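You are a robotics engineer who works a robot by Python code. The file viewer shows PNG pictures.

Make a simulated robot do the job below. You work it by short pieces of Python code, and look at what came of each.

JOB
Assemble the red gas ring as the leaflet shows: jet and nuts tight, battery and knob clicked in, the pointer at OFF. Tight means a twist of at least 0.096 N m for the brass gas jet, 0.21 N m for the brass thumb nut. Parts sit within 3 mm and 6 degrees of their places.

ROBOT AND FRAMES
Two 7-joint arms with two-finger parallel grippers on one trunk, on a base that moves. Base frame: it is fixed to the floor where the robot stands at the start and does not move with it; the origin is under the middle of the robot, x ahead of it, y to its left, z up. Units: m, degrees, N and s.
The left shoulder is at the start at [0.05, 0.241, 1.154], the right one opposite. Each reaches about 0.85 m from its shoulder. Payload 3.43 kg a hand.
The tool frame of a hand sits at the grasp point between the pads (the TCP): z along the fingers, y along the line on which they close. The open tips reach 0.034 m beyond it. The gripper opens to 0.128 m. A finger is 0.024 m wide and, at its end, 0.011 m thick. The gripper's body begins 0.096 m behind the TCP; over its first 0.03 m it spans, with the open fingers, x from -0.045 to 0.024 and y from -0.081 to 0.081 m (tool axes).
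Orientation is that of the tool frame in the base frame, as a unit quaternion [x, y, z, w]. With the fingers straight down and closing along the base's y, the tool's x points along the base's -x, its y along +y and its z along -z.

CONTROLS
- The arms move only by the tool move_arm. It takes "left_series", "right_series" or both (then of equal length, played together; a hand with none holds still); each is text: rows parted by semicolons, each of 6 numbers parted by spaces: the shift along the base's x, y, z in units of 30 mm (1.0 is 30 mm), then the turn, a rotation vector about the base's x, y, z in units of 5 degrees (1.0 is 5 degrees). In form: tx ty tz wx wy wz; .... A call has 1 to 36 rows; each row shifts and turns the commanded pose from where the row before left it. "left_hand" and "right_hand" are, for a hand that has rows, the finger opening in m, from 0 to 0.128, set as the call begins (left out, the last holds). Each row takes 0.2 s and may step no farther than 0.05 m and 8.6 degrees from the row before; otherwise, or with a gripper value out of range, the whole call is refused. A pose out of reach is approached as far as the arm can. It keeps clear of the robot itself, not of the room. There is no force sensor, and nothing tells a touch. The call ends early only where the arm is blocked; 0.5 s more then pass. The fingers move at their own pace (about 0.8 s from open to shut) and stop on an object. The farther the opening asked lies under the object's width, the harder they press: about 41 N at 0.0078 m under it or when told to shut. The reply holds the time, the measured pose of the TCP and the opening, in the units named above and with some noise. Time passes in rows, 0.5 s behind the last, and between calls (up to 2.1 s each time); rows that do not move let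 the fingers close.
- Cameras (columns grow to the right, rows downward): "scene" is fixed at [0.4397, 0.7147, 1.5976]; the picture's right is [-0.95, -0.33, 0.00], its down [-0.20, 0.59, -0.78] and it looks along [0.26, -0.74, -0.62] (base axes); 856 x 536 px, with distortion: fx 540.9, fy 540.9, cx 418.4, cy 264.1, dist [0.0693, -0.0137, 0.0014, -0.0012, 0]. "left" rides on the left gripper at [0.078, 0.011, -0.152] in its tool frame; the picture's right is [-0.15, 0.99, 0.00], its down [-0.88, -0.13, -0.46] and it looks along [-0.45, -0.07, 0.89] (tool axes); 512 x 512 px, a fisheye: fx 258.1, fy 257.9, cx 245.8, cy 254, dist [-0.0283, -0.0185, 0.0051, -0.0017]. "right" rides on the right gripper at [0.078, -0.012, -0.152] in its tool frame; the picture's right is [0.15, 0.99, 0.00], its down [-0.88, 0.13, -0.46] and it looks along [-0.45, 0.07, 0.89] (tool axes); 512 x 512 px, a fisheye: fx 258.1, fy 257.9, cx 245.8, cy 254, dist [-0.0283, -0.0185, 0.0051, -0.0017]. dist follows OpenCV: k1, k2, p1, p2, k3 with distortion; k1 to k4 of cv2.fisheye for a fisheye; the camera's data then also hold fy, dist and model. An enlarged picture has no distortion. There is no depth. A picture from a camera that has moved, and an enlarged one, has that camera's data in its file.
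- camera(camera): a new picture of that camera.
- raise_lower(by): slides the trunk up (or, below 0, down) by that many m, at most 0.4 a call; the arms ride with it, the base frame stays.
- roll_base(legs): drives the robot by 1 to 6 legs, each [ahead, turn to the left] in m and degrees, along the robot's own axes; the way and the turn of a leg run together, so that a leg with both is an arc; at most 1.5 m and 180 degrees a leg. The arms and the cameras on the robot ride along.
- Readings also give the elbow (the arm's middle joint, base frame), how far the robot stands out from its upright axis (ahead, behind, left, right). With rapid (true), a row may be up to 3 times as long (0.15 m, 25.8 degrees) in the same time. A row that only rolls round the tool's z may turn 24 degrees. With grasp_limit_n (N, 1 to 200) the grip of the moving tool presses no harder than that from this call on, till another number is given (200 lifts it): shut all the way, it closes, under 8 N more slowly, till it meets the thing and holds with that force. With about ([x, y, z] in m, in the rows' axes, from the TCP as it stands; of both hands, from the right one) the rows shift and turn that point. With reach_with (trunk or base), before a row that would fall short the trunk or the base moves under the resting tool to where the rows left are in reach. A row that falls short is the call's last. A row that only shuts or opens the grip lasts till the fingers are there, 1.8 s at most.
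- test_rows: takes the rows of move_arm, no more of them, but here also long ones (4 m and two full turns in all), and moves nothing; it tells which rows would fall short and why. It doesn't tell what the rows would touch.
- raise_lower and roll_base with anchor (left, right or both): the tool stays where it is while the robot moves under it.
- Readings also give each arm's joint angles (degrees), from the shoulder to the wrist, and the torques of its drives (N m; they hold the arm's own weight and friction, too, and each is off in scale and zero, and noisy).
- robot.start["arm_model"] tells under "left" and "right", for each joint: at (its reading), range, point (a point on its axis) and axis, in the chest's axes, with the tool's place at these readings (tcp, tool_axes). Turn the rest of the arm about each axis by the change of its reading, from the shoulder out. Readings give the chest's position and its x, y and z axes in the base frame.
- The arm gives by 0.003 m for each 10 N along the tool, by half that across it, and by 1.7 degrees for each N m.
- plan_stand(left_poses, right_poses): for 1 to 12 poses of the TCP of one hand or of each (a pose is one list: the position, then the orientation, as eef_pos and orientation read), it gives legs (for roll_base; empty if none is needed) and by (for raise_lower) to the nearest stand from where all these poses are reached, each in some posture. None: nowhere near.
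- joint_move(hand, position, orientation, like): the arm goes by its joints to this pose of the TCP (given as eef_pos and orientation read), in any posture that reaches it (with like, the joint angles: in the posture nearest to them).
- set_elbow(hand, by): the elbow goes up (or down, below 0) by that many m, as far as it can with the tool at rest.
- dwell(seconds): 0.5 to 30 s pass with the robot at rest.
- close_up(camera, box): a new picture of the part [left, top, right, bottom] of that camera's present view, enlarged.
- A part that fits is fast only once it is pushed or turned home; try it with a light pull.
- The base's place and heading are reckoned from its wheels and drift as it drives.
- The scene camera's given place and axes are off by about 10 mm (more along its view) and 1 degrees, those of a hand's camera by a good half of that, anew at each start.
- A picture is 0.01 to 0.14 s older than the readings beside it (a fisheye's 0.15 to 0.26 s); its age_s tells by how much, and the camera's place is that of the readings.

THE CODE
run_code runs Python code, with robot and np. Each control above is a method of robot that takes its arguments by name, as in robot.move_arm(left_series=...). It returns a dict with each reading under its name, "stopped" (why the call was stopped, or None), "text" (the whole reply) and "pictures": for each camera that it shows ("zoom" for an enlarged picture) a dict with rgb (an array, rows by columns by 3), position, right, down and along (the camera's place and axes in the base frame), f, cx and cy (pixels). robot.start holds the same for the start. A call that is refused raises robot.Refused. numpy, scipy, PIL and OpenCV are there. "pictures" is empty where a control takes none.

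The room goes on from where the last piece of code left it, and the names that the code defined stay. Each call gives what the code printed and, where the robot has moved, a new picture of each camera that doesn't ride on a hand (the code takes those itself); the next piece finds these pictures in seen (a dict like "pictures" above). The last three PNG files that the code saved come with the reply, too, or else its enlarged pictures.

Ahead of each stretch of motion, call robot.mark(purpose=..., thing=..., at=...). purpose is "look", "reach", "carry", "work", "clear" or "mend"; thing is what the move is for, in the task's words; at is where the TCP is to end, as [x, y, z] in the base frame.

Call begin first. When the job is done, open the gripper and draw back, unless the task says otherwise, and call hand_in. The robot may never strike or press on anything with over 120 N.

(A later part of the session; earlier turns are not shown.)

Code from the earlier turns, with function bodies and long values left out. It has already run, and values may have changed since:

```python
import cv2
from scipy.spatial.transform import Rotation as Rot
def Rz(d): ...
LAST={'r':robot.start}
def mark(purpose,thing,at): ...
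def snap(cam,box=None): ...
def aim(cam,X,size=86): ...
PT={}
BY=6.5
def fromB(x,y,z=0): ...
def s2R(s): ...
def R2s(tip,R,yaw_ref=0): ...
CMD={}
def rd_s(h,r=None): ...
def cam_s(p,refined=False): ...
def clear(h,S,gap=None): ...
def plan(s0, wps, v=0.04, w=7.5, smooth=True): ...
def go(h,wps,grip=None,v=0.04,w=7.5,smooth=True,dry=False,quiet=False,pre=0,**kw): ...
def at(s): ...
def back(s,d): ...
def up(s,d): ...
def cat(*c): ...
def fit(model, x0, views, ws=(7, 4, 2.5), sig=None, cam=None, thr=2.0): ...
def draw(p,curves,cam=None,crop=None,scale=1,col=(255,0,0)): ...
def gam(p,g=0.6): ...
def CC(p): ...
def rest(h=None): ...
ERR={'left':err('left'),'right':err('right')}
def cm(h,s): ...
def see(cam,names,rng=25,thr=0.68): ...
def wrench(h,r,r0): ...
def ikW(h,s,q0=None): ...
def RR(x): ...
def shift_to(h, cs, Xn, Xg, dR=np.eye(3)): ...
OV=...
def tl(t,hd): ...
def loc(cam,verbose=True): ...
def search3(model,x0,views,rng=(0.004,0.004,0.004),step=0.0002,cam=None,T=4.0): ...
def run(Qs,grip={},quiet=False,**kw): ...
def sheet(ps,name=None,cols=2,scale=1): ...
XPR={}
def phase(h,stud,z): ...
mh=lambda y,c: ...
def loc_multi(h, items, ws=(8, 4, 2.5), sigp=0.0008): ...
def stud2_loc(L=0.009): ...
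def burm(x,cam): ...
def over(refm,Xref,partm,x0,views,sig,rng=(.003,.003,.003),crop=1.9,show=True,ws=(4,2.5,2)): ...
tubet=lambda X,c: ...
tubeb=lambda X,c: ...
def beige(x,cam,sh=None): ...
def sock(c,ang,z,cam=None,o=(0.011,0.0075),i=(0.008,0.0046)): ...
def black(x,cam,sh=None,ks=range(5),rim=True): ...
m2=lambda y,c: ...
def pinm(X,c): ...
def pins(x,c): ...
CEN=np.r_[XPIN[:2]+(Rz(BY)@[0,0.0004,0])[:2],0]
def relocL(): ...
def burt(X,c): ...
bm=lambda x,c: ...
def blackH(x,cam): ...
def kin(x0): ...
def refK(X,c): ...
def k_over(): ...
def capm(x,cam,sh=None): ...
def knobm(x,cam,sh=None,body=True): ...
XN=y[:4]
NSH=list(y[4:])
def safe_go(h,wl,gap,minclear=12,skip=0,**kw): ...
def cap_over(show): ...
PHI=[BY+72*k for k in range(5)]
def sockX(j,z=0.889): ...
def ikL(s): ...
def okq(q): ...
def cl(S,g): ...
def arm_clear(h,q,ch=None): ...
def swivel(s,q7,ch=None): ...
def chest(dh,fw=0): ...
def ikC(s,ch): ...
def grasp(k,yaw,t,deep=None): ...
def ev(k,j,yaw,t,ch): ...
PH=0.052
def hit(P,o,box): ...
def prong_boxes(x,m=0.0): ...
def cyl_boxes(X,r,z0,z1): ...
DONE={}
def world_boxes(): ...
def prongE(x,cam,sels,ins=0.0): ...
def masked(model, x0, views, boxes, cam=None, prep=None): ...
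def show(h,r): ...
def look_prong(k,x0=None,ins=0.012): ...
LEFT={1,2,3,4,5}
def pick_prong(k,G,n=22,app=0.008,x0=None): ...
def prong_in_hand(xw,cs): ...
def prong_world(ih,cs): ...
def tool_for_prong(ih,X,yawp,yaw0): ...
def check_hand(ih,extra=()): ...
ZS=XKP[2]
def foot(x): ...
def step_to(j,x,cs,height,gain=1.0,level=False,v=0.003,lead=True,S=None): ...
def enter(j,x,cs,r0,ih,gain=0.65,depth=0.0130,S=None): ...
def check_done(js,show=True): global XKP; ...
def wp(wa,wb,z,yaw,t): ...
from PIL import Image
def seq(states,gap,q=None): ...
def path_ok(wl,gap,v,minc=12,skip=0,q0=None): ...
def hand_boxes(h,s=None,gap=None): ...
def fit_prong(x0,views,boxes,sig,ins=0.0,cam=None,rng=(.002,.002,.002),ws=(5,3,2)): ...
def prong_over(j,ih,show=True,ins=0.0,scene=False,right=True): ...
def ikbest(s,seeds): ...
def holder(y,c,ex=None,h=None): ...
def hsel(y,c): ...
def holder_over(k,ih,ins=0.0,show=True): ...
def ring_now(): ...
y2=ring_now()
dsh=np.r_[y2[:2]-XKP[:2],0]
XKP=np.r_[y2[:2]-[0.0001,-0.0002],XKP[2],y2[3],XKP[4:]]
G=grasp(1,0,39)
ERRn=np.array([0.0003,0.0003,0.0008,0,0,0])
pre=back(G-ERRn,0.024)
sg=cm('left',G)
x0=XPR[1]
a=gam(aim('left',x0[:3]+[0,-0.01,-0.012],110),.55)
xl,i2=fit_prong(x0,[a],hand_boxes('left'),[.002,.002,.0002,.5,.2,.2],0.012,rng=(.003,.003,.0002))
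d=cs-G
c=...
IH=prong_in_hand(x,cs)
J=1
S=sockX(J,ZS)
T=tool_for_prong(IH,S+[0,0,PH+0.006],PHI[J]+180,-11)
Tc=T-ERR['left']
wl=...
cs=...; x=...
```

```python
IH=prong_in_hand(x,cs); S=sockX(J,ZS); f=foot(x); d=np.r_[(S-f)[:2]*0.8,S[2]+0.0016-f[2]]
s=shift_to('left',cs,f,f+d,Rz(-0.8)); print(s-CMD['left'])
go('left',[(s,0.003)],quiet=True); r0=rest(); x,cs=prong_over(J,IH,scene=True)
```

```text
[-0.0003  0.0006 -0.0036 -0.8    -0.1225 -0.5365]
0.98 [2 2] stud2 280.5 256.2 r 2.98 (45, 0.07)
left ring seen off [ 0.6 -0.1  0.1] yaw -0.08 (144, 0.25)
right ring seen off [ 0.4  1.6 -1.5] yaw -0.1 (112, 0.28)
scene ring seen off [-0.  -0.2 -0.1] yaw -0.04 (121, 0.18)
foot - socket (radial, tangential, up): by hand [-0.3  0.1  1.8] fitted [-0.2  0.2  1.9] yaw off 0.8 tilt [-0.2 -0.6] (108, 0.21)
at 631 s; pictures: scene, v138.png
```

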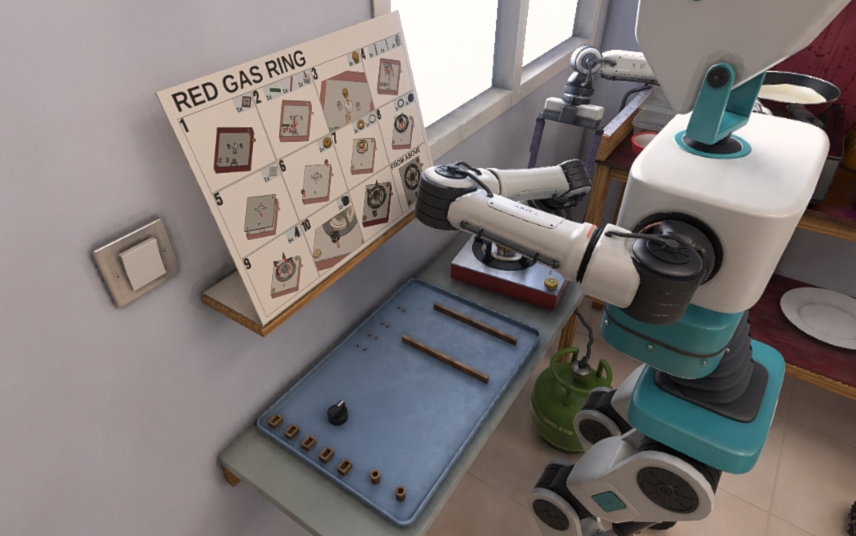

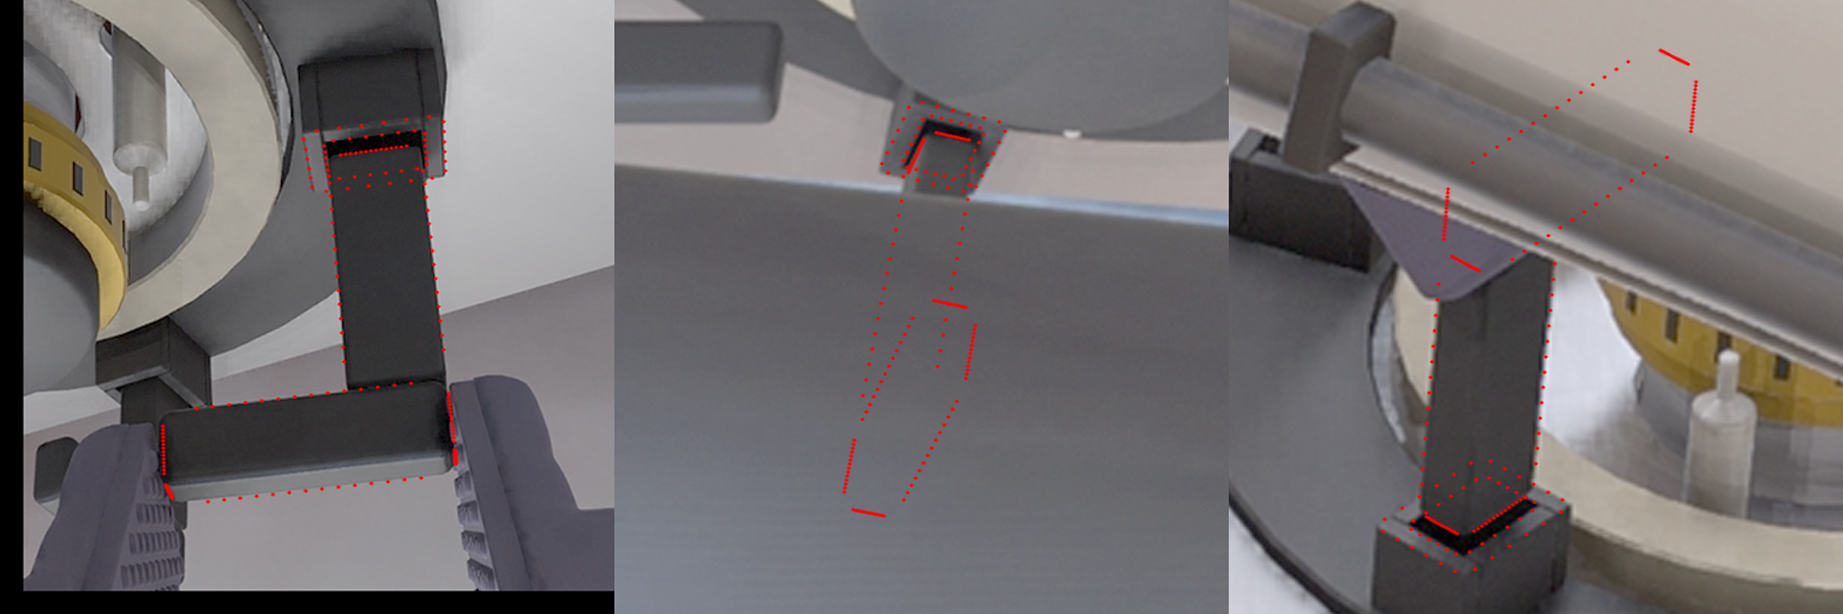

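```python
mark('work','prong',at(up(CMD['left'],-0.0155)))
rad=Rz(PHI[J])@[1,0,0]; tan=Rz(PHI[J])@[0,1,0]
e0=(rd_s('left',r0)-CMD['left'])[2]
r=step_to(J,x,cs,-0.0032,0.6,v=0.002,S=sockX(J,ZS)+tan*0.0003); F=wrench('left',r,r0); e=(rd_s('left',r)-CMD['left'])[2]-e0; print('enter F',F,'lag',round(e*1000,1))
ok=not(F[2]<-3.5 or (F[2]<-2 and e>0.0015))
if ok:
    s=CMD['left']+np.r_[-rad*0.0006+[0,0,-0.0109],0,0,0]; go('left',[s],v=0.0035,quiet=True)
r=rest(); print(ok,wrench('left',r,r0),round(((rd_s('left',r)-CMD['left'])[2]-e0)*1000,1))
x,cs=prong_over(J,IH,ins=0.014 if ok else 0,scene=True)
```

```text
enter F [ 1.  -0.4 -1.1] lag 1.1
True [-0.7  0.1 -2.4] 1.4
0.98 [2 2] stud2 280.2 256.0 r 2.98 (44, 0.06)
left ring seen off [-0.3 -0.2  0. ] yaw -0.03 (112, 0.23)
right ring seen off [ 0.4  1.6 -1.6] yaw -0.07 (103, 0.21)
scene ring seen off [-0.1 -0.3 -0.1] yaw -0.14 (105, 0.16)
points per view [56, 0, 23]
foot - socket (radial, tangential, up): by hand [ -0.5  -0.2 -12.8] fitted [ -0.4   0.  -12.9] yaw off 0.7 tilt [ 0.  -0.6] (68, 0.19)
at 634 s; pictures: scene, v139.png
```

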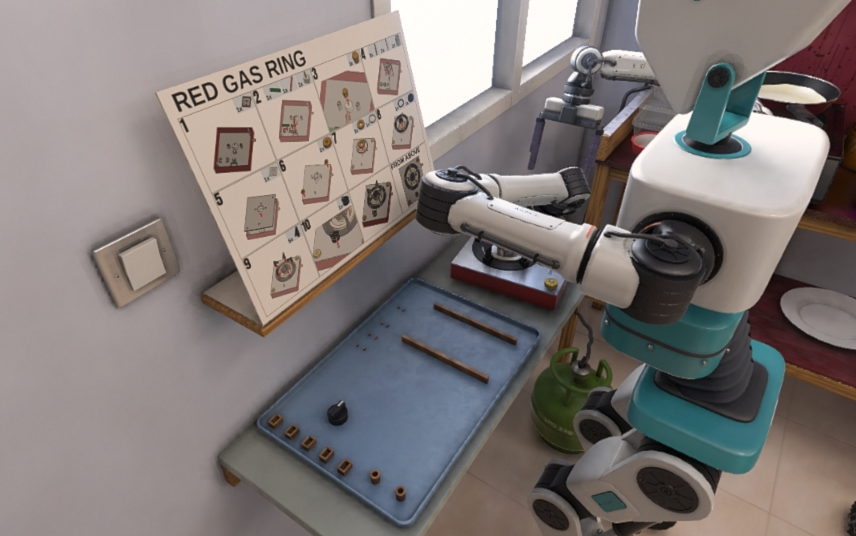

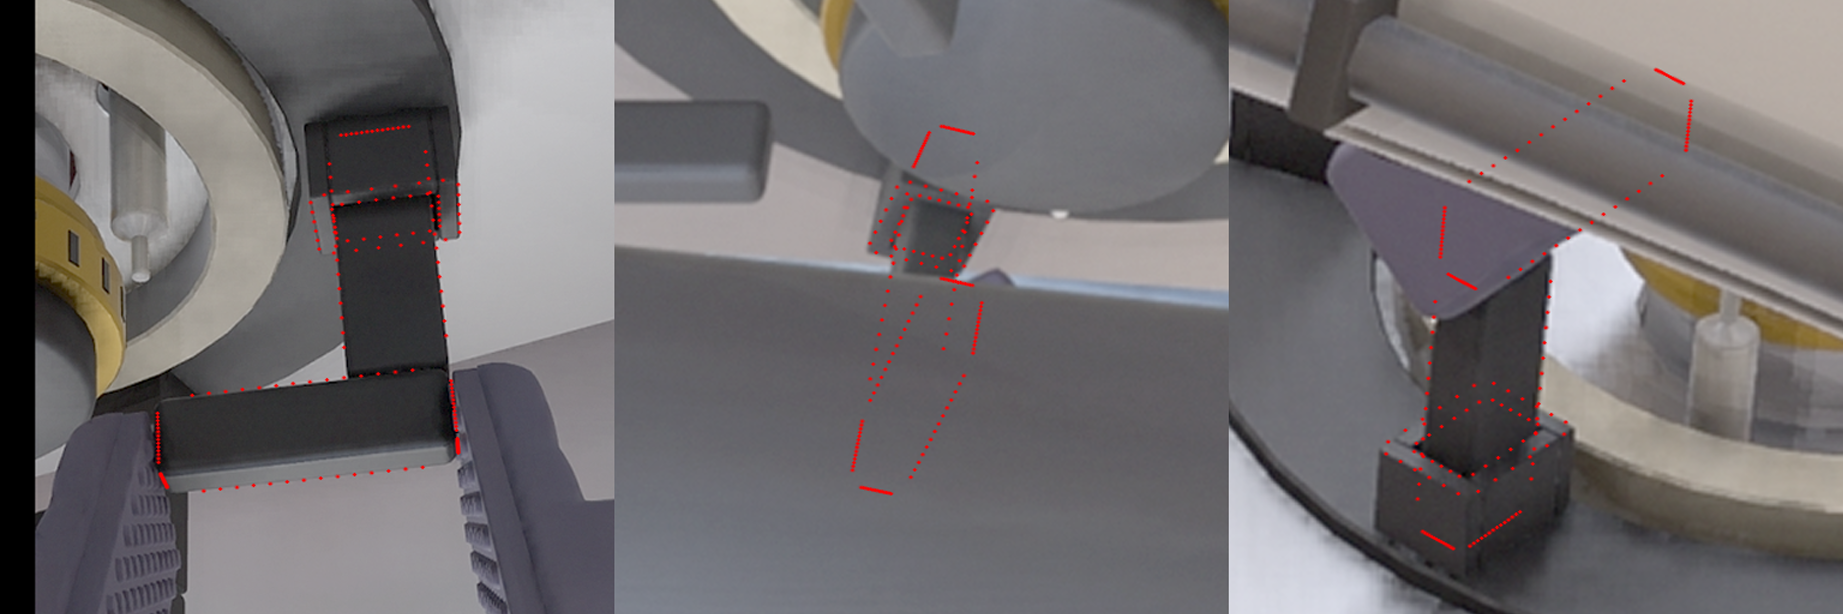

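```python
DONE[1]=x.copy(); c=CMD['left']
ih0=prong_in_hand(np.r_[XPR[6][:3],-90,0,0],grasp(6,90,35))
X0=DONE[0]; Rp=RR(X0); Rt=Rp@ih0[1].T; G0=R2s(X0[:3]-Rt@ih0[0],Rt,6); G0[3]=PHI[0]; print(X0,G0)
pre=back(G0-ERRn,0.024)
wl=[(up(c,0.022),0.012),np.r_[0.70,-0.160,0.912,0,39,0],(pre,0.012)]
if path_ok(wl,0.052,0.025):
    mark('clear','prong',at(up(c,0.022)))
    run({'left':np.array([c,up(c,0.0008),up(c,0.0008),up(c,0.0008)])},{'left':0.052},quiet=True)
    Q=plan(CMD['left'],wl,0.025,7.5); print(Q.round(3))
    run({'left':Q[:4]},{'left':None},quiet=True)
    mark('mend','prong',at(G0))
    r=run({'left':Q[3:]},{'left':0.022},quiet=True); r=rest()
    print(CMD['left'],r['left_joint angles'],arm_clear('left',np.array(r['left_joint angles'])))
    relocL(); lA=gam(aim('left',CEN+[0,0,0.865],300),.55); sA=gam(aim('scene',CEN+[0,0,0.86],90),.55); rA=gam(aim('right',CEN+[0,0,0.86],120),.55)
    sheet([draw(p,cat(*[prongE(DONE[j],CC(p),prongE(DONE[j],CC(p),None,.015),.015) for j in DONE]),crop=520) for p in(lA,sA,rA)],cols=3,scale=1.3)
```

```text
[   0.7318   -0.1741    0.8896 -172.1336    0.0732   -5.4768] [ 0.7297 -0.1745  0.8803  6.5654 40.1352  4.9572]
rows 9 hand {} arm 32 J2 min -14 J4 max 119 J6 80 86 J7 -69 -60 every row is in reach
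[[  0.682  -0.127   0.886 -11.174  38.361  -9.041]
 [  0.682  -0.127   0.889 -11.174  38.361  -9.041]
 [  0.682  -0.127   0.897 -11.174  38.361  -9.041]
 [  0.684  -0.13    0.905 -10.232  38.415  -8.278]
 [  0.69   -0.141   0.909  -6.406  38.634  -5.183]
 [  0.697  -0.154   0.91   -1.828  38.935  -1.497]
 [  0.703  -0.164   0.908   1.565  39.304   1.165]
 [  0.709  -0.171   0.903   4.14   39.716   3.126]
 [  0.713  -0.175   0.899   6.08   40.051   4.591]
 [  0.714  -0.177   0.898   6.565  40.135   4.957]]
[ 0.714  -0.1767  0.8977  6.5654 40.1352  4.9572] [92.9, -11.5, -101.5, 92.5, -124.8, 94.9, -65.4] ({}, array([0.5999, 0.0896, 1.1659]))
at 638 s; pictures: scene, v140.png
```

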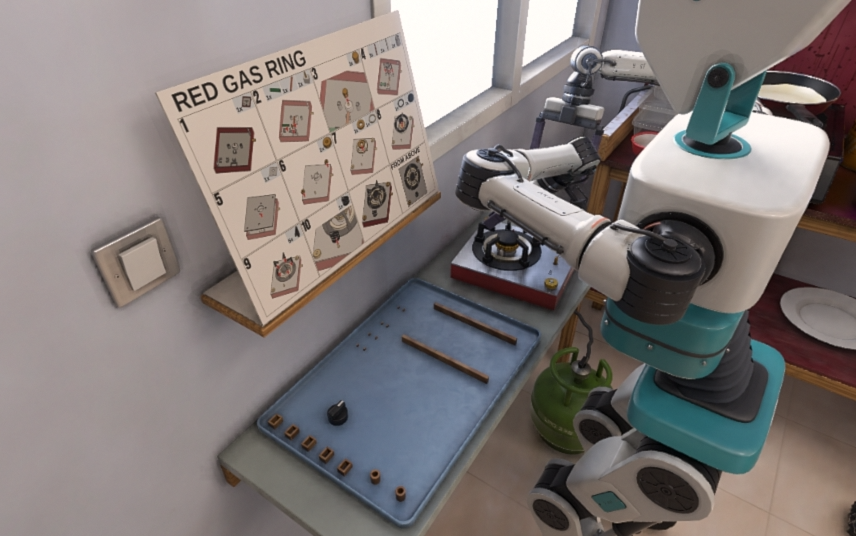

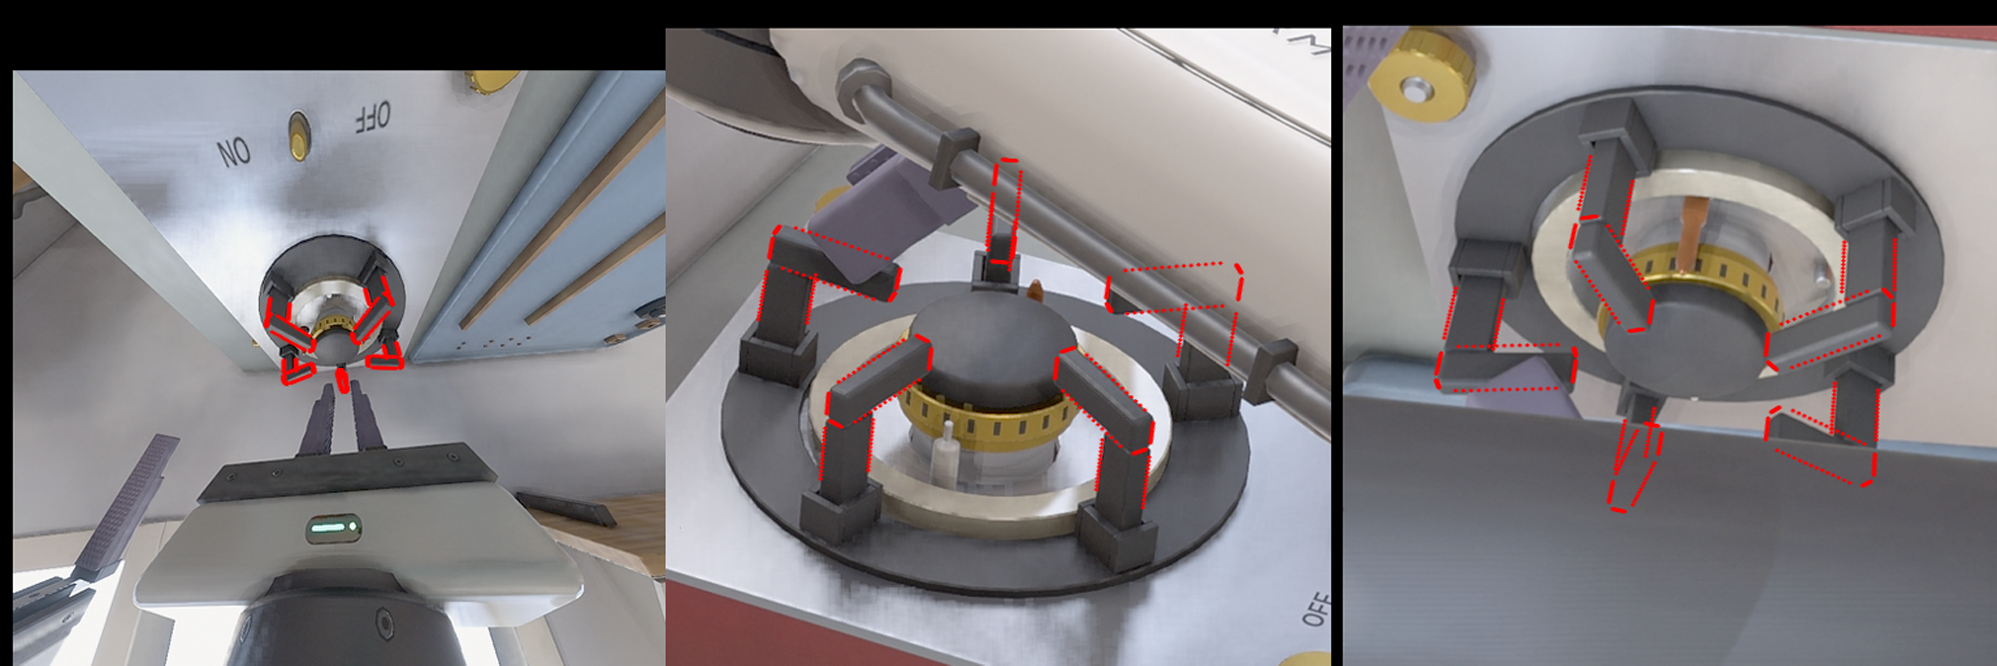

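```python
def camS(p): c=CC(p); c['position']=c['position']+p.get('shift',0); return c
def seated(js,cams=('left','right','scene'),show=True,upd=True):
    see('right',['stud2'],thr=0.6); loc('right',verbose=False); OV.clear()
    if 'left' in cams: relocL()
    occ=hand_boxes('left')+hand_boxes('right'); vs=[]
    for cam in cams:
        A=gam(aim(cam,CEN+[0,0,0.862],{'left':190,'right':125,'scene':90}[cam]),.55)
        m,c2=masked(lambda y,c,ex:black(y,c),XKP,[A],occ+world_boxes()); mm=lambda y,c:m(np.r_[y[:3],XKP[3]+y[3],XKP[4:]],c)
        y=search3(mm,np.r_[XKP[:3],0],[A],rng=(.002,.002,.0001),step=0.00025,cam=c2)
        y=fit(mm,y,[A],ws=(4,2.5,2),cam=c2,sig=[.002,.002,.0001 if cam=='scene' else .001,.5]); A['shift']=XKP[:3]-y[:3]; vs.append(A); print(cam,'ring seen off',np.round(-A['shift']*1000,1),round(y[3],2),fit.info)
    for j in js:
        x0=DONE.pop(j); x,_=fit_prong(x0,vs,occ+world_boxes(),[.002,.002,.001,3,3,3],ins=0.015,ws=(6,4,2.5),cam=camS); DONE[j]=x if upd else x0
        N=np.r_[fromB(0,0)+Rz(BY+72*j)@[0.07,0,0.8892]]; F=Rz(-(BY+72*j)); n=F@RR(x)[:,2]
        print('prong',j,'top from its place (rad,tan,up)',np.round(F@(x[:3]-N)*1000,1),'lean (rad,tan)',np.round(np.degrees(n[:2]),1),'yaw',round((x[3]-BY-72*j)%360-180,1),'foot in socket',np.round(F@(foot(x)-sockX(j,ZS))*1000,1),fit.info)
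    if show: sheet([draw(p,cat(*[prongE(DONE[j],camS(p),prongE(DONE[j],camS(p),None,.015),.015) for j in js]),cam=camS,crop=500) for p in vs],cols=len(vs),scale=1.3 if len(vs)>2 else 1.8)
    return vs
vs=seated([0,1,2,3,4])
```

```text
0.96 [2 2] stud2 280.3 256.1 r 2.98 (46, 0.07)
left ring seen off [-0.6 -0.1  0.2] -0.02 (135, 0.2)
right ring seen off [ 0.3  1.2 -1. ] -0.04 (130, 0.28)
scene ring seen off [ 0.  -0.2 -0.1] 0.0 (154, 0.29)
prong 0 top from its place (rad,tan,up) [-4.   0.2  0.5] lean (rad,tan) [-5.4  0. ] yaw -0.1 foot in socket [  0.7   0.3 -12.3] (232, 0.21)
points per view [111, 0, 112]
prong 1 top from its place (rad,tan,up) [-1.1  0.1  0.3] lean (rad,tan) [-0.5  0.5] yaw 0.6 foot in socket [ -0.5  -0.  -12.8] (191, 0.28)
prong 2 top from its place (rad,tan,up) [-0.8  0.1  0.2] lean (rad,tan) [-0.   0.3] yaw -0.5 foot in socket [ -0.3  -0.2 -12.9] (220, 0.34)
prong 3 top from its place (rad,tan,up) [-1.   0.5  0.4] lean (rad,tan) [-0.6  0.2] yaw 0.3 foot in socket [ -0.2   0.  -12.7] (205, 0.37)
prong 4 top from its place (rad,tan,up) [-3.5 -0.1  0.4] lean (rad,tan) [-4.2  0.2] yaw -0.4 foot in socket [  0.2  -0.6 -12.5] (233, 0.34)
at 638 s; pictures: v141.png
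```

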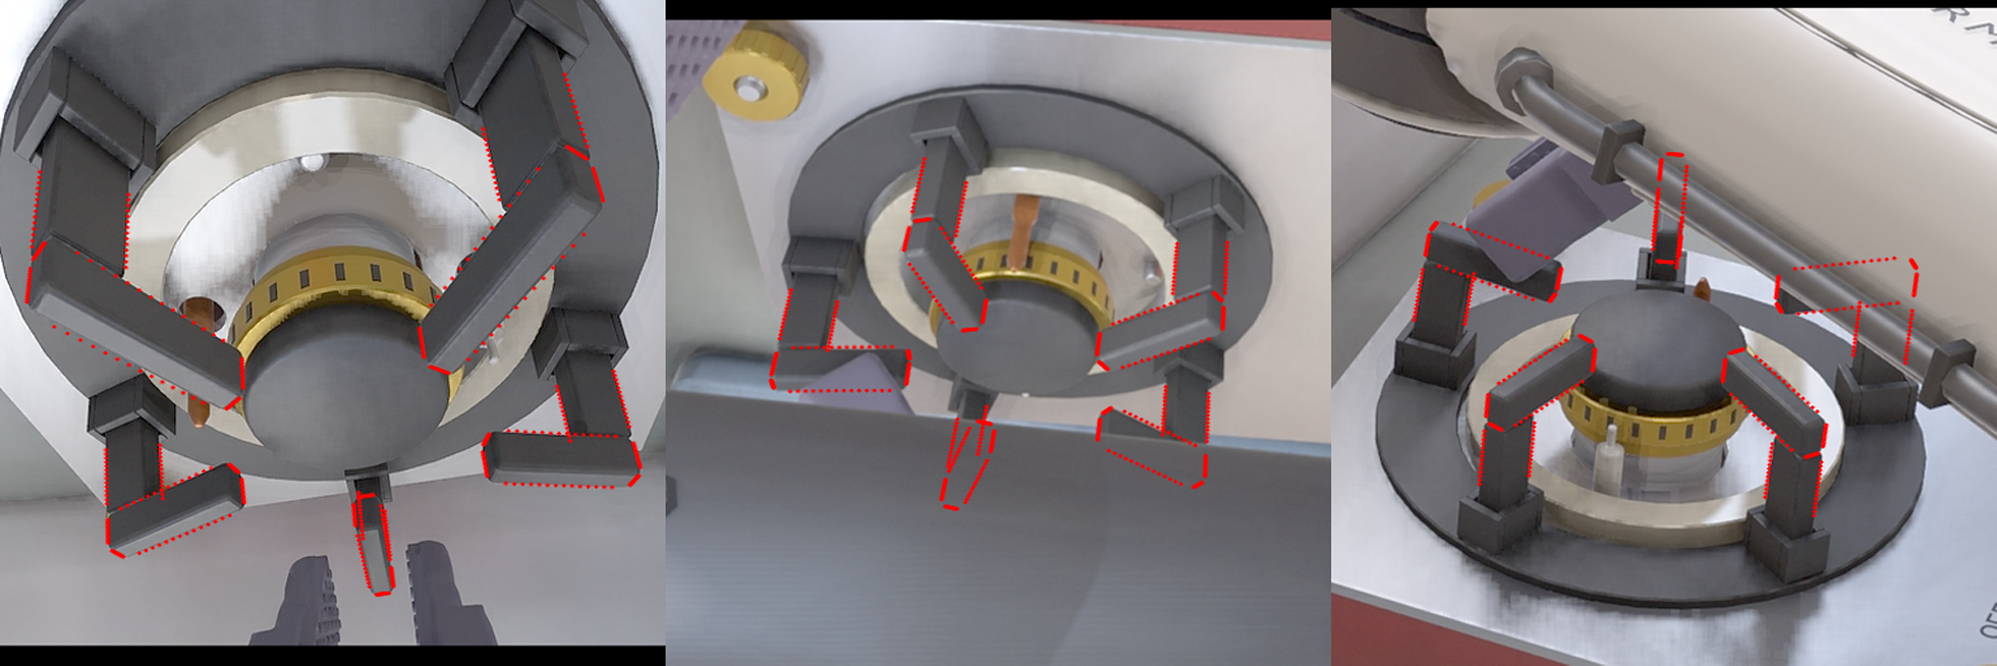

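```python
J=0; cs=cam_s(vs[0],True); cs[:3]+=vs[0]['shift']; ERR['left']=cs-CMD['left']; print(np.round(ERR['left']*[1000,1000,1000,1,1,1],1))
X0=DONE[0]; Rt=RR(X0)@ih0[1].T; G0=R2s(X0[:3]-Rt@ih0[0],Rt,6); print(G0)
sg=G0.copy(); sg[:3]-=ERR['left'][:3]*0.7+0.3*ERRn[:3]
go('left',[back(sg,0.008),(sg,0.005)],v=0.011,quiet=True); r0=rest()
vs=seated([0],show=False); cs=cam_s(vs[0],True); cs[:3]+=vs[0]['shift']; d=(cs-G0)[:3]; y=s2R(G0)[:,1]; print('off',np.round(d*1000,1),'across',round(d@y*1000,1))
c=CMD['left']; s=c.copy()
if abs(d@y)>0.0006: s[:3]-=y*(d@y)*0.7
r0=run({'left':np.array([c,s,s,s,s])},{'left':0.0},quiet=True,grasp_limit_n=16); print('gap',r0['left_finger_gap']); r0=rest()
vs=seated([0]); cs=cam_s(vs[0],True); cs[:3]+=vs[0]['shift']; IH=prong_in_hand(DONE[0],cs)
```

```text
[-0.2 -0.5  0.5 -0.1  0.4 -0.1]
[ 0.7296 -0.1739  0.8804  6.5164 40.1012  4.5506]
0.97 [2 2] stud2 280.3 256.2 r 2.98 (44, 0.07)
left ring seen off [ 0.5 -0.2  0.3] 0.06 (93, 0.2)
right ring seen off [ 0.3  1.3 -1.1] -0.07 (131, 0.34)
scene ring seen off [-0.1 -0.2 -0.1] 0.07 (138, 0.29)
prong 0 top from its place (rad,tan,up) [-4.   0.3  0.5] lean (rad,tan) [-4.9  0.2] yaw 0.0 foot in socket [  0.4   0.2 -12.4] (174, 0.14)
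off [ 0.1 -0.4 -1. ] across -0.4
gap 0.0077
0.97 [2 2] stud2 280.3 256.1 r 2.98 (45, 0.07)
left ring seen off [0.3 0.  0.3] 0.03 (96, 0.26)
right ring seen off [ 0.3  1.2 -1. ] -0.08 (141, 0.32)
scene ring seen off [-0.  -0.2 -0.1] 0.07 (136, 0.29)
prong 0 top from its place (rad,tan,up) [-4.  -0.   0.6] lean (rad,tan) [-4.9  0.2] yaw 0.2 foot in socket [  0.4  -0.1 -12.3] (151, 0.11)
at 643 s; pictures: scene, v142.png
```

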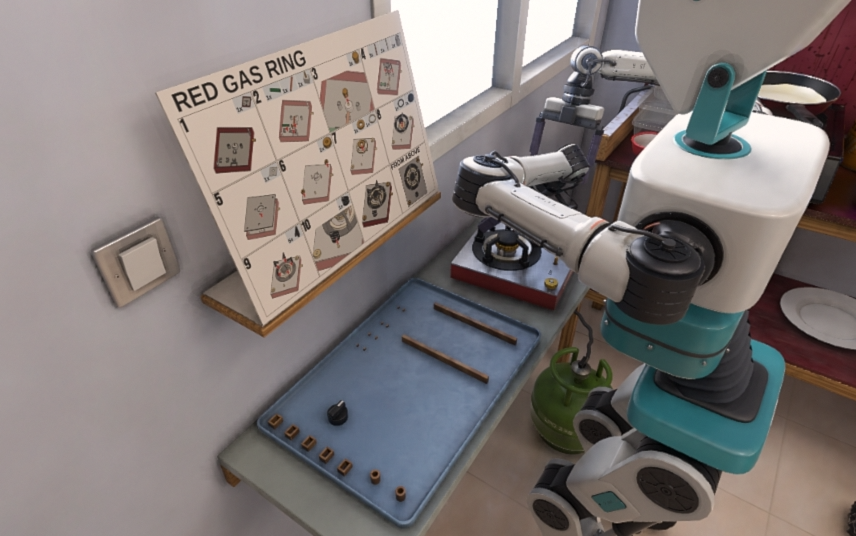

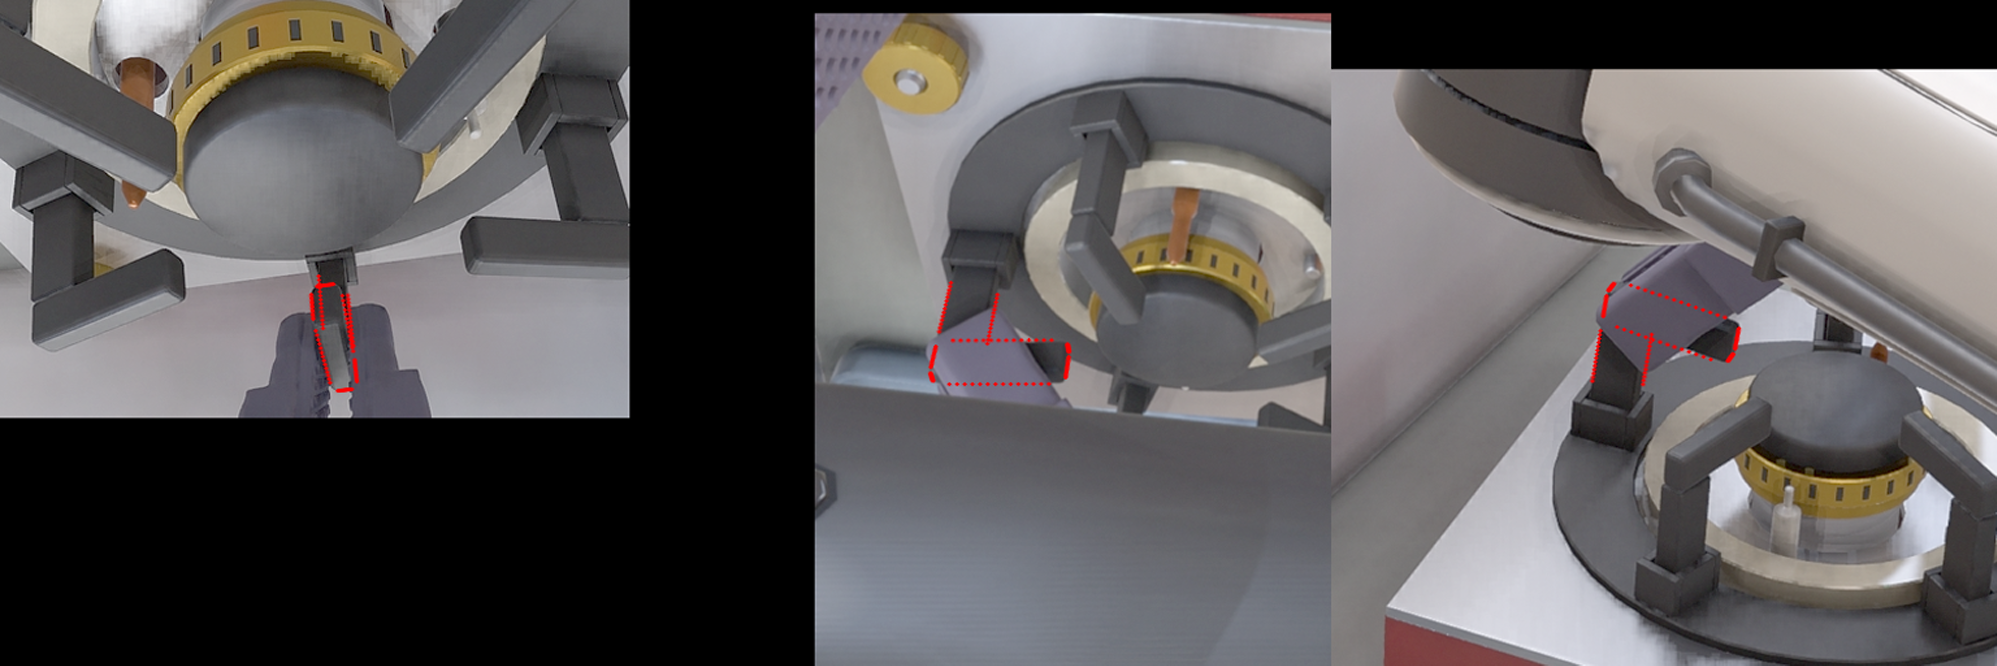

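```python
rad=Rz(PHI[0])@[1,0,0]; tan=Rz(PHI[0])@[0,1,0]; x=DONE[0]; f=foot(x); S=sockX(0,ZS)
dR=Rot.from_rotvec(tan*np.radians(5.2)).as_matrix(); print((dR@RR(x))[:,2])
s1=shift_to('left',cs,f,S-rad*0.0006+[0,0,-0.0114],dR); s2=up(s1,-0.0026); print(CMD['left'],s1)
mark('mend','prong',at(s2))
r=go('left',[(s1,0.002,1.8),(s2,0.0015)],quiet=True,smooth=False); r=rest(); print(wrench('left',r,r0))
cs=cam_s(snap('left'),True); DONE[0]=prong_world(IH,cs); DONE[0][3]=PHI[0]+180
vs=seated([0])
```

```text
[0.0045 0.0043 1.    ]
[ 0.7296 -0.1736  0.8798  6.5164 40.1012  4.5506] [ 0.7324 -0.1732  0.8811  6.5193 34.9351  3.9574]
[-0.9 -0.1 -0.9]
Traceback (most recent call last):
  File "code245", line 6, in <module>
    cs=cam_s(snap('left'),True); DONE[0]=prong_world(IH,cs); DONE[0][3]=PHI[0]+180
  File "code26", line 15, in cam_s
    pd=PD[(p['cam'],p['pose'])]; m,_=mount(p['cam']); c=t+R@m; R=Rot.from_rotvec(pd[:3]).as_matrix()@R; t=c+pd[3:]-R@m
       ~~^^^^^^^^^^^^^^^^^^^^^^
KeyError: ('left', 443)
at 644 s; pictures: scene
```

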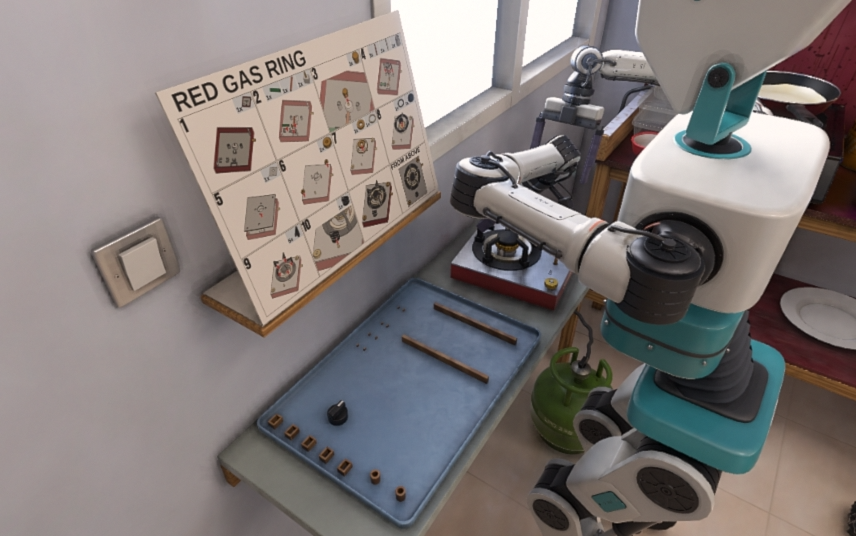

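```python
relocL(); cs=cam_s(snap('left'),True); DONE[0]=prong_world(IH,cs)
vs=seated([0])
a=gam(aim('right',sockX(0,ZS),40),.45); b=gam(aim('scene',sockX(0,ZS),90),.45); b2=draw(b,sock(sockX(0,ZS),PHI[0],ZS,o=(0.02,0.02),i=(0.02,0.02)),crop=150)
Image.fromarray(np.hstack([cv2.resize(a['rgb'],(768,768),interpolation=cv2.INTER_CUBIC),cv2.resize(b2,(768,768),interpolation=cv2.INTER_CUBIC)])).save('m3.png')
```

```text
0.97 [2 2] stud2 280.0 255.7 r 2.99 (47, 0.04)
left ring seen off [-0.8  0.4 -0.1] 0.13 (103, 0.19)
right ring seen off [ 0.3  1.2 -1.1] -0.07 (136, 0.31)
scene ring seen off [-0.1 -0.3 -0.1] 0.04 (116, 0.34)
prong 0 top from its place (rad,tan,up) [-0.3 -0.8  0.3] lean (rad,tan) [ 0.2 -0.6] yaw -0.4 foot in socket [ -0.5  -0.1 -12.8] (141, 0.2)
at 644 s; pictures: v143.png, m3.png
```

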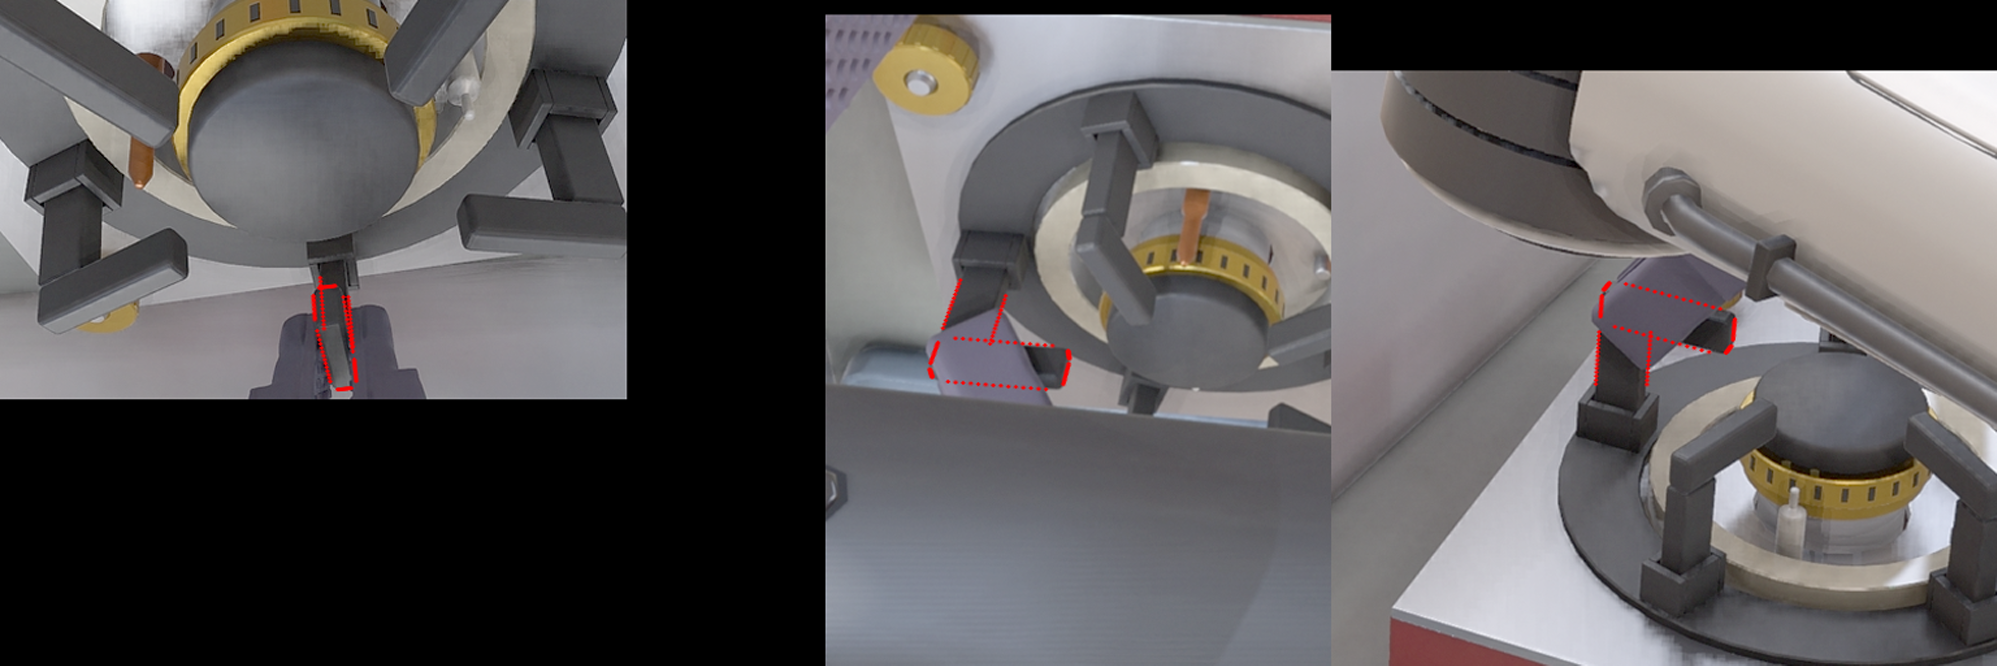

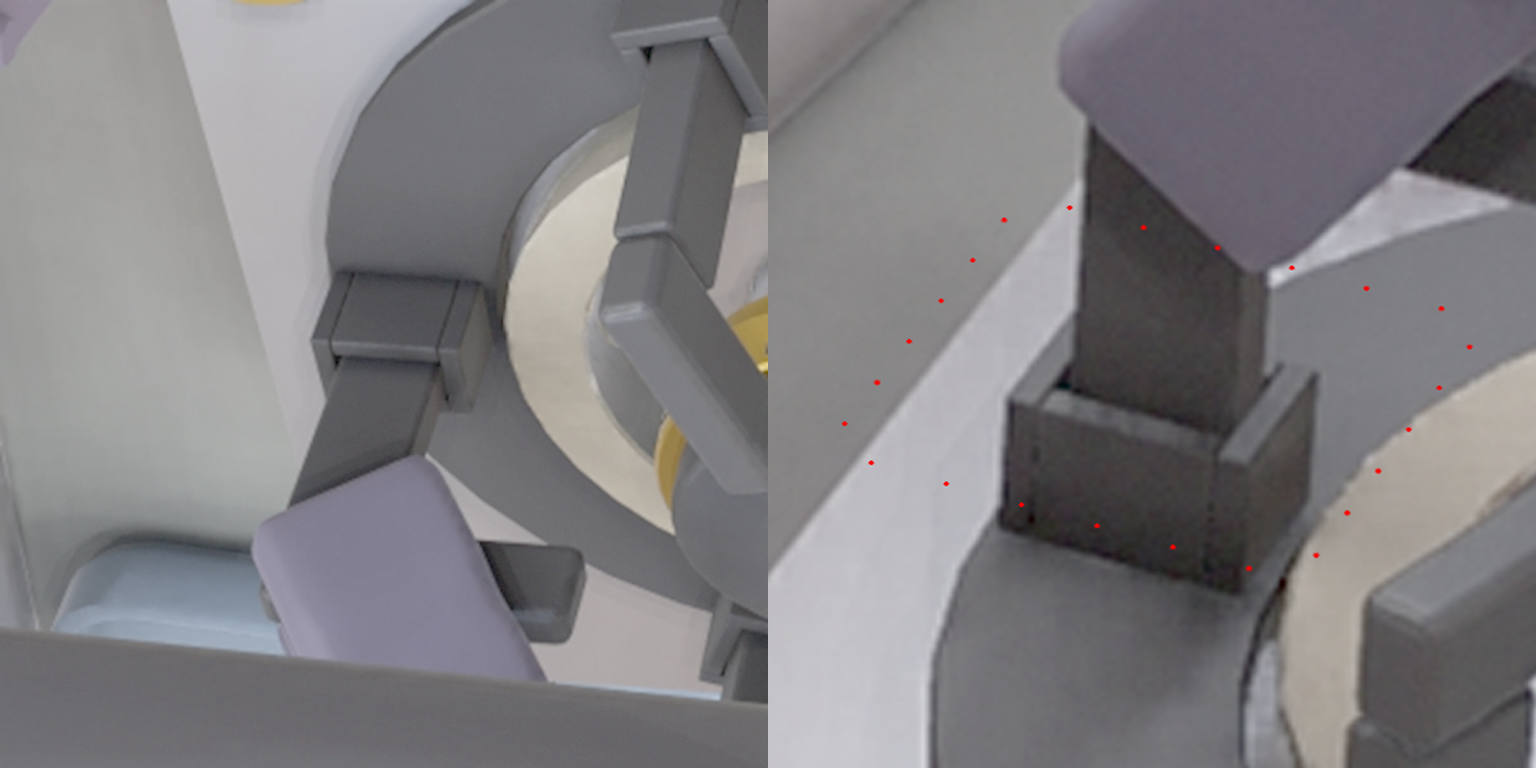

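```python
J=4; rad=Rz(PHI[J])@[1,0,0]; tan=Rz(PHI[J])@[0,1,0]; c=CMD['left']
def endgrip(j,t,dr=-0.0006):
    psi=PHI[j]+90-360; rad=Rz(PHI[j])@[1,0,0]; f=Rz(psi)@[1,0,0]; top=sockX(j,0.8893)+rad*dr
    off=min(0.012*np.cos(np.radians(t))-0.0045,0.0004*t)
    return np.r_[top-rad*0.01315+f*off+[0,0,-0.0115+0.012*np.sin(np.radians(t))],psi,tl(t,psi)]
for t in(22,16,10):
    G4=endgrip(4,t); pre=back(G4-ERRn,0.02)
    wl=[(up(c,0.028),0.012),np.r_[0.705,-0.21,0.914,16,(c[4:]+G4[4:])/2],(pre,0.012)]
    print(t,G4); okp=path_ok(wl+[G4],0.056,0.025)
    if okp: break
```

```text
22 [ 0.6958 -0.2297  0.8823 24.5654 20.0087  9.1461]
rows 10 hand {} arm 40 J2 min -23 J4 max 89 J6 84 91 J7 -69 -66 left hand would fall short: row 7, 8, 9 (row 7: the arm would meet the robot's body; short by 0.012 m and 4.0 degrees; no clear posture reaches the last pose from here; it does with the tool turned by [-14.0, -2.0, -6.0] degrees about the base axes; with reach_with the robot looks for a place from which the rows are in reach)
16 [ 0.6956 -0.2298  0.8811 24.5654 14.5518  6.6517]
rows 10 hand {} arm 40 J2 min -23 J4 max 89 J6 84 88 J7 -70 -69 left hand would fall short: row 7, 8, 9 (row 7: the arm would meet the robot's body; short by 0.008 m and 3.0 degrees; no clear posture reaches the last pose from here; it does with the tool turned by [-14.0, -2.0, -4.0] degrees about the base axes; with reach_with the robot looks for a place from which the rows are in reach)
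10 [ 0.6934 -0.2308  0.8799 24.5654  9.0949  4.1573]
rows 10 hand {} arm 40 J2 min -21 J4 max 89 J6 84 87 J7 -75 -69 left hand would fall short: row 8, 9 (row 8: the arm would meet the robot's body; short by 0.011 m and 5.0 degrees; no clear posture reaches the last pose from here; it does with the tool turned by [-15.0, -3.0, -3.0] degrees about the base axes; with reach_with the robot looks for a place from which the rows are in reach)
at 644 s; pictures: scene
```

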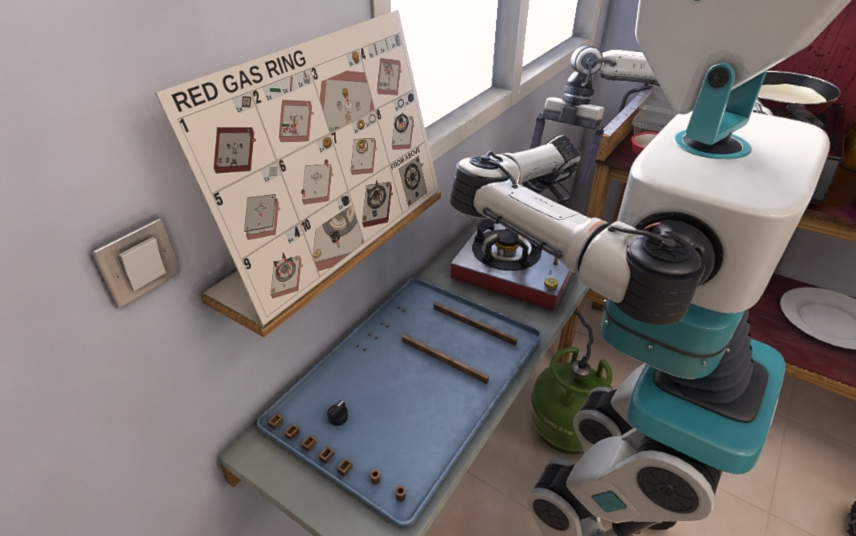

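```python
print(LAST['r']['right_joint angles'],CMD['right'],ERR['right'])
for t in(30,):
    G4=endgrip(4,t); G4[3]-=360; pre4=back(G4-ERR['right']*[1,1,1,0,0,0],0.022)
    wr=[np.r_[0.665,-0.30,0.925,-305,16,15],(pre4,0.015)]
    Q=go('right',wr+[G4],grip=0.056,v=0.03,dry=True); q=np.array(LAST['r']['right_joint angles'])
    for s in Q[1:]: q,e,E=ikW('right',s,q)
    print(G4,q,e,E,arm_clear('right',q))
print(NSH,XN)
def kgrasp(t,yaw=0,X=None,low=0.0035):
    X=XN if X is None else X; zb=X[2]-0.0276; f=Rz(yaw)@[1,0,0]
    return np.r_[np.r_[X[:2],0]+f*0.003+[0,0,zb+low+0.012*np.sin(np.radians(t))],yaw,tl(t,yaw)]
for t in(12,16,20,24):
    G=kgrasp(t); print(t,G,clear('left',np.array([G,up(G,.02)]),0.056),ikbest(G,[np.array([100,90,-116,105,-105,45,-160.])]))
    Tk=np.r_[PT['vs2'][:2],0.845,187.6,tl(t,187.6)]; print('    ',clear('left',np.array([Tk,up(Tk,.03)]),0.056),ikbest(Tk,[np.array([100,0,-110,100,-100,70,100.])]))
```

```text
[98.9, 74.1, -92.5, 104.9, -72.2, 87.5, 116.8] [   0.645   -0.395    0.94  -268.       0.      16.   ] [ 0.0034 -0.0013 -0.0023  0.3126 -0.0338  0.0445]
rows 14 clear {} right hand would fall short: row 8, 9, 10, 11, 12 (row 8: joint 6, 7 at its end (1 is at the shoulder); short by 0.003 m and 1.0 degrees; the last pose is in reach with the trunk moved by 0.05 m; with reach_with the robot looks for a place from which the rows are in reach)
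[   0.6951   -0.23      0.8838 -335.4346   27.2846   12.4719] [  19    4   -7  131 -162  115  172] 0.047 [ 0.41 -0.32  0.87] ({}, array([ 0.4046, -0.3238,  0.8686]))
[np.float64(0.018121709959771574), np.float64(0.01557814757040584), np.float64(0.035205259140185345), np.float64(0.011289233786747932), np.float64(0.011903249986761538)] [  0.7132   0.3807   0.8123 -91.0048]
12 [ 0.7162  0.3807  0.7907  0.     12.      0.    ] {'shelf': -8, 'leaf1': 1, 'table': 9} [(array([  81,   79,  -98,  101, -100,   63, -154]), np.float64(0.0), array([0.39, 0.48, 1.14]), {'shelf': 15, 'leaf1': 30})]
     {} [(array([ 91,  -8, -99,  84, -76,  78,  99]), np.float64(0.0), array([0.61, 0.11, 1.16]), {'leaf1': 38})]
16 [ 0.7162  0.3807  0.7915  0.     16.      0.    ] {'shelf': 10, 'leaf1': 19, 'table': 9} [(array([  80,   82,  -98,  104, -104,   59, -152]), np.float64(0.0), array([0.37, 0.48, 1.14]), {'shelf': 31})]
     {} [(array([ 90,  -7, -99,  81, -73,  79,  96]), np.float64(0.0), array([0.61, 0.11, 1.15]), {'leaf1': 37})]
20 [ 0.7162  0.3807  0.7923  0.     20.      0.    ] {'shelf': 29, 'leaf1': 38, 'table': 9} [(array([  79,   85,  -98,  108, -108,   54, -149]), np.float64(0.0), array([0.36, 0.49, 1.14]), {})]
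     {} [(array([ 88,  -7, -99,  78, -70,  80,  92]), np.float64(0.0), array([0.61, 0.11, 1.14]), {'leaf1': 37})]
24 [ 0.7162  0.3807  0.7931  0.     24.      0.    ] {'table': 9} [(array([  76,   88,  -98,  111, -112,   49, -146]), np.float64(0.0), array([0.35, 0.49, 1.14]), {})]
     {} [(array([ 87,  -7, -98,  74, -67,  82,  88]), np.float64(0.0), array([0.61, 0.11, 1.13]), {'shelf': 40, 'leaf1': 37})]
at 644 s; pictures: scene
```

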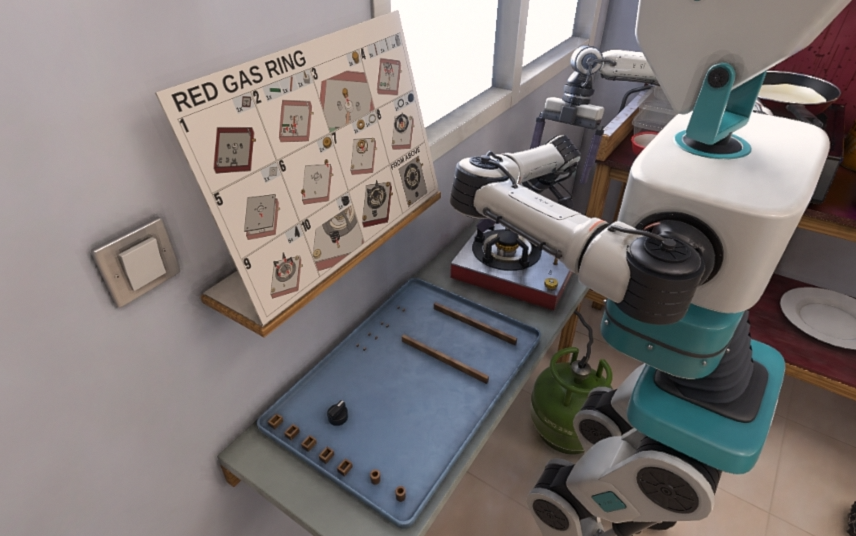

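```python
ih0=prong_in_hand(np.r_[XPR[6][:3],-90,0,0],grasp(6,90,49))
X0=DONE[4].copy(); Rt=RR(X0)@ih0[1].T; G4=R2s(X0[:3]-Rt@ih0[0],Rt,-65); print(G4)
pre=back(G4-ERRn,0.03)
wl=[(up(c,0.028),0.012),np.r_[0.712,-0.195,0.914,-28,tl(44,-28)],(up(pre,0.003),0.02),(pre,0.01)]
if path_ok(wl+[G4],0.022,0.025):
    mark('clear','prong',at(up(c,0.028)))
    run({'left':np.array([c,c,c,c])},{'left':0.022},quiet=True)
    Q=plan(CMD['left'],wl,0.025,7.5); print(Q[:,:3].round(3).tolist())
    run({'left':Q[:5]},{'left':None},quiet=True)
    mark('mend','prong',at(G4))
    r=run({'left':Q[4:]},{'left':None},quiet=True); r=rest()
    print(CMD['left'],r['left_joint angles'],arm_clear('left',np.array(r['left_joint angles'])))
    vs=seated([0,4],cams=('left','right'))
```

```text
[  0.6926  -0.2396   0.8824 -65.7363  21.6353 -48.5826]
rows 19 hand {} arm 33 J2 min -10 J4 max 115 J6 36 86 J7 -130 -69 every row is in reach
[[0.732, -0.173, 0.879], [0.732, -0.173, 0.881], [0.732, -0.173, 0.891], [0.732, -0.174, 0.901], [0.73, -0.176, 0.907], [0.726, -0.18, 0.909], [0.723, -0.183, 0.91], [0.719, -0.187, 0.911], [0.716, -0.191, 0.913], [0.712, -0.195, 0.913], [0.708, -0.198, 0.912], [0.703, -0.202, 0.911], [0.699, -0.205, 0.909], [0.694, -0.209, 0.907], [0.69, -0.212, 0.906], [0.686, -0.215, 0.903], [0.683, -0.217, 0.9], [0.683, -0.218, 0.9]]
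[  0.6826  -0.2179   0.8996 -65.7363  21.6353 -48.5826] [92.5, 20.7, -110.3, 113.8, -144.8, 31.8, -116.2] ({'leaf1': 40}, array([0.6033, 0.2626, 1.1607]))
0.97 [2 2] stud2 280.3 256.1 r 2.99 (45, 0.06)
left ring seen off [ 0.2  0.1 -0. ] 0.0 (64, 0.19)
right ring seen off [ 0.3  1.1 -1. ] -0.05 (128, 0.36)
prong 0 top from its place (rad,tan,up) [-0.4 -0.7  0.1] lean (rad,tan) [-0.1 -1.4] yaw 0.7 foot in socket [ -0.4   0.6 -12.9] (150, 0.25)
prong 4 top from its place (rad,tan,up) [-3.3 -0.3  0.4] lean (rad,tan) [-3.4 -0.3] yaw -0.3 foot in socket [ -0.2  -0.3 -12.6] (194, 0.21)
at 650 s; pictures: scene, v144.png
```

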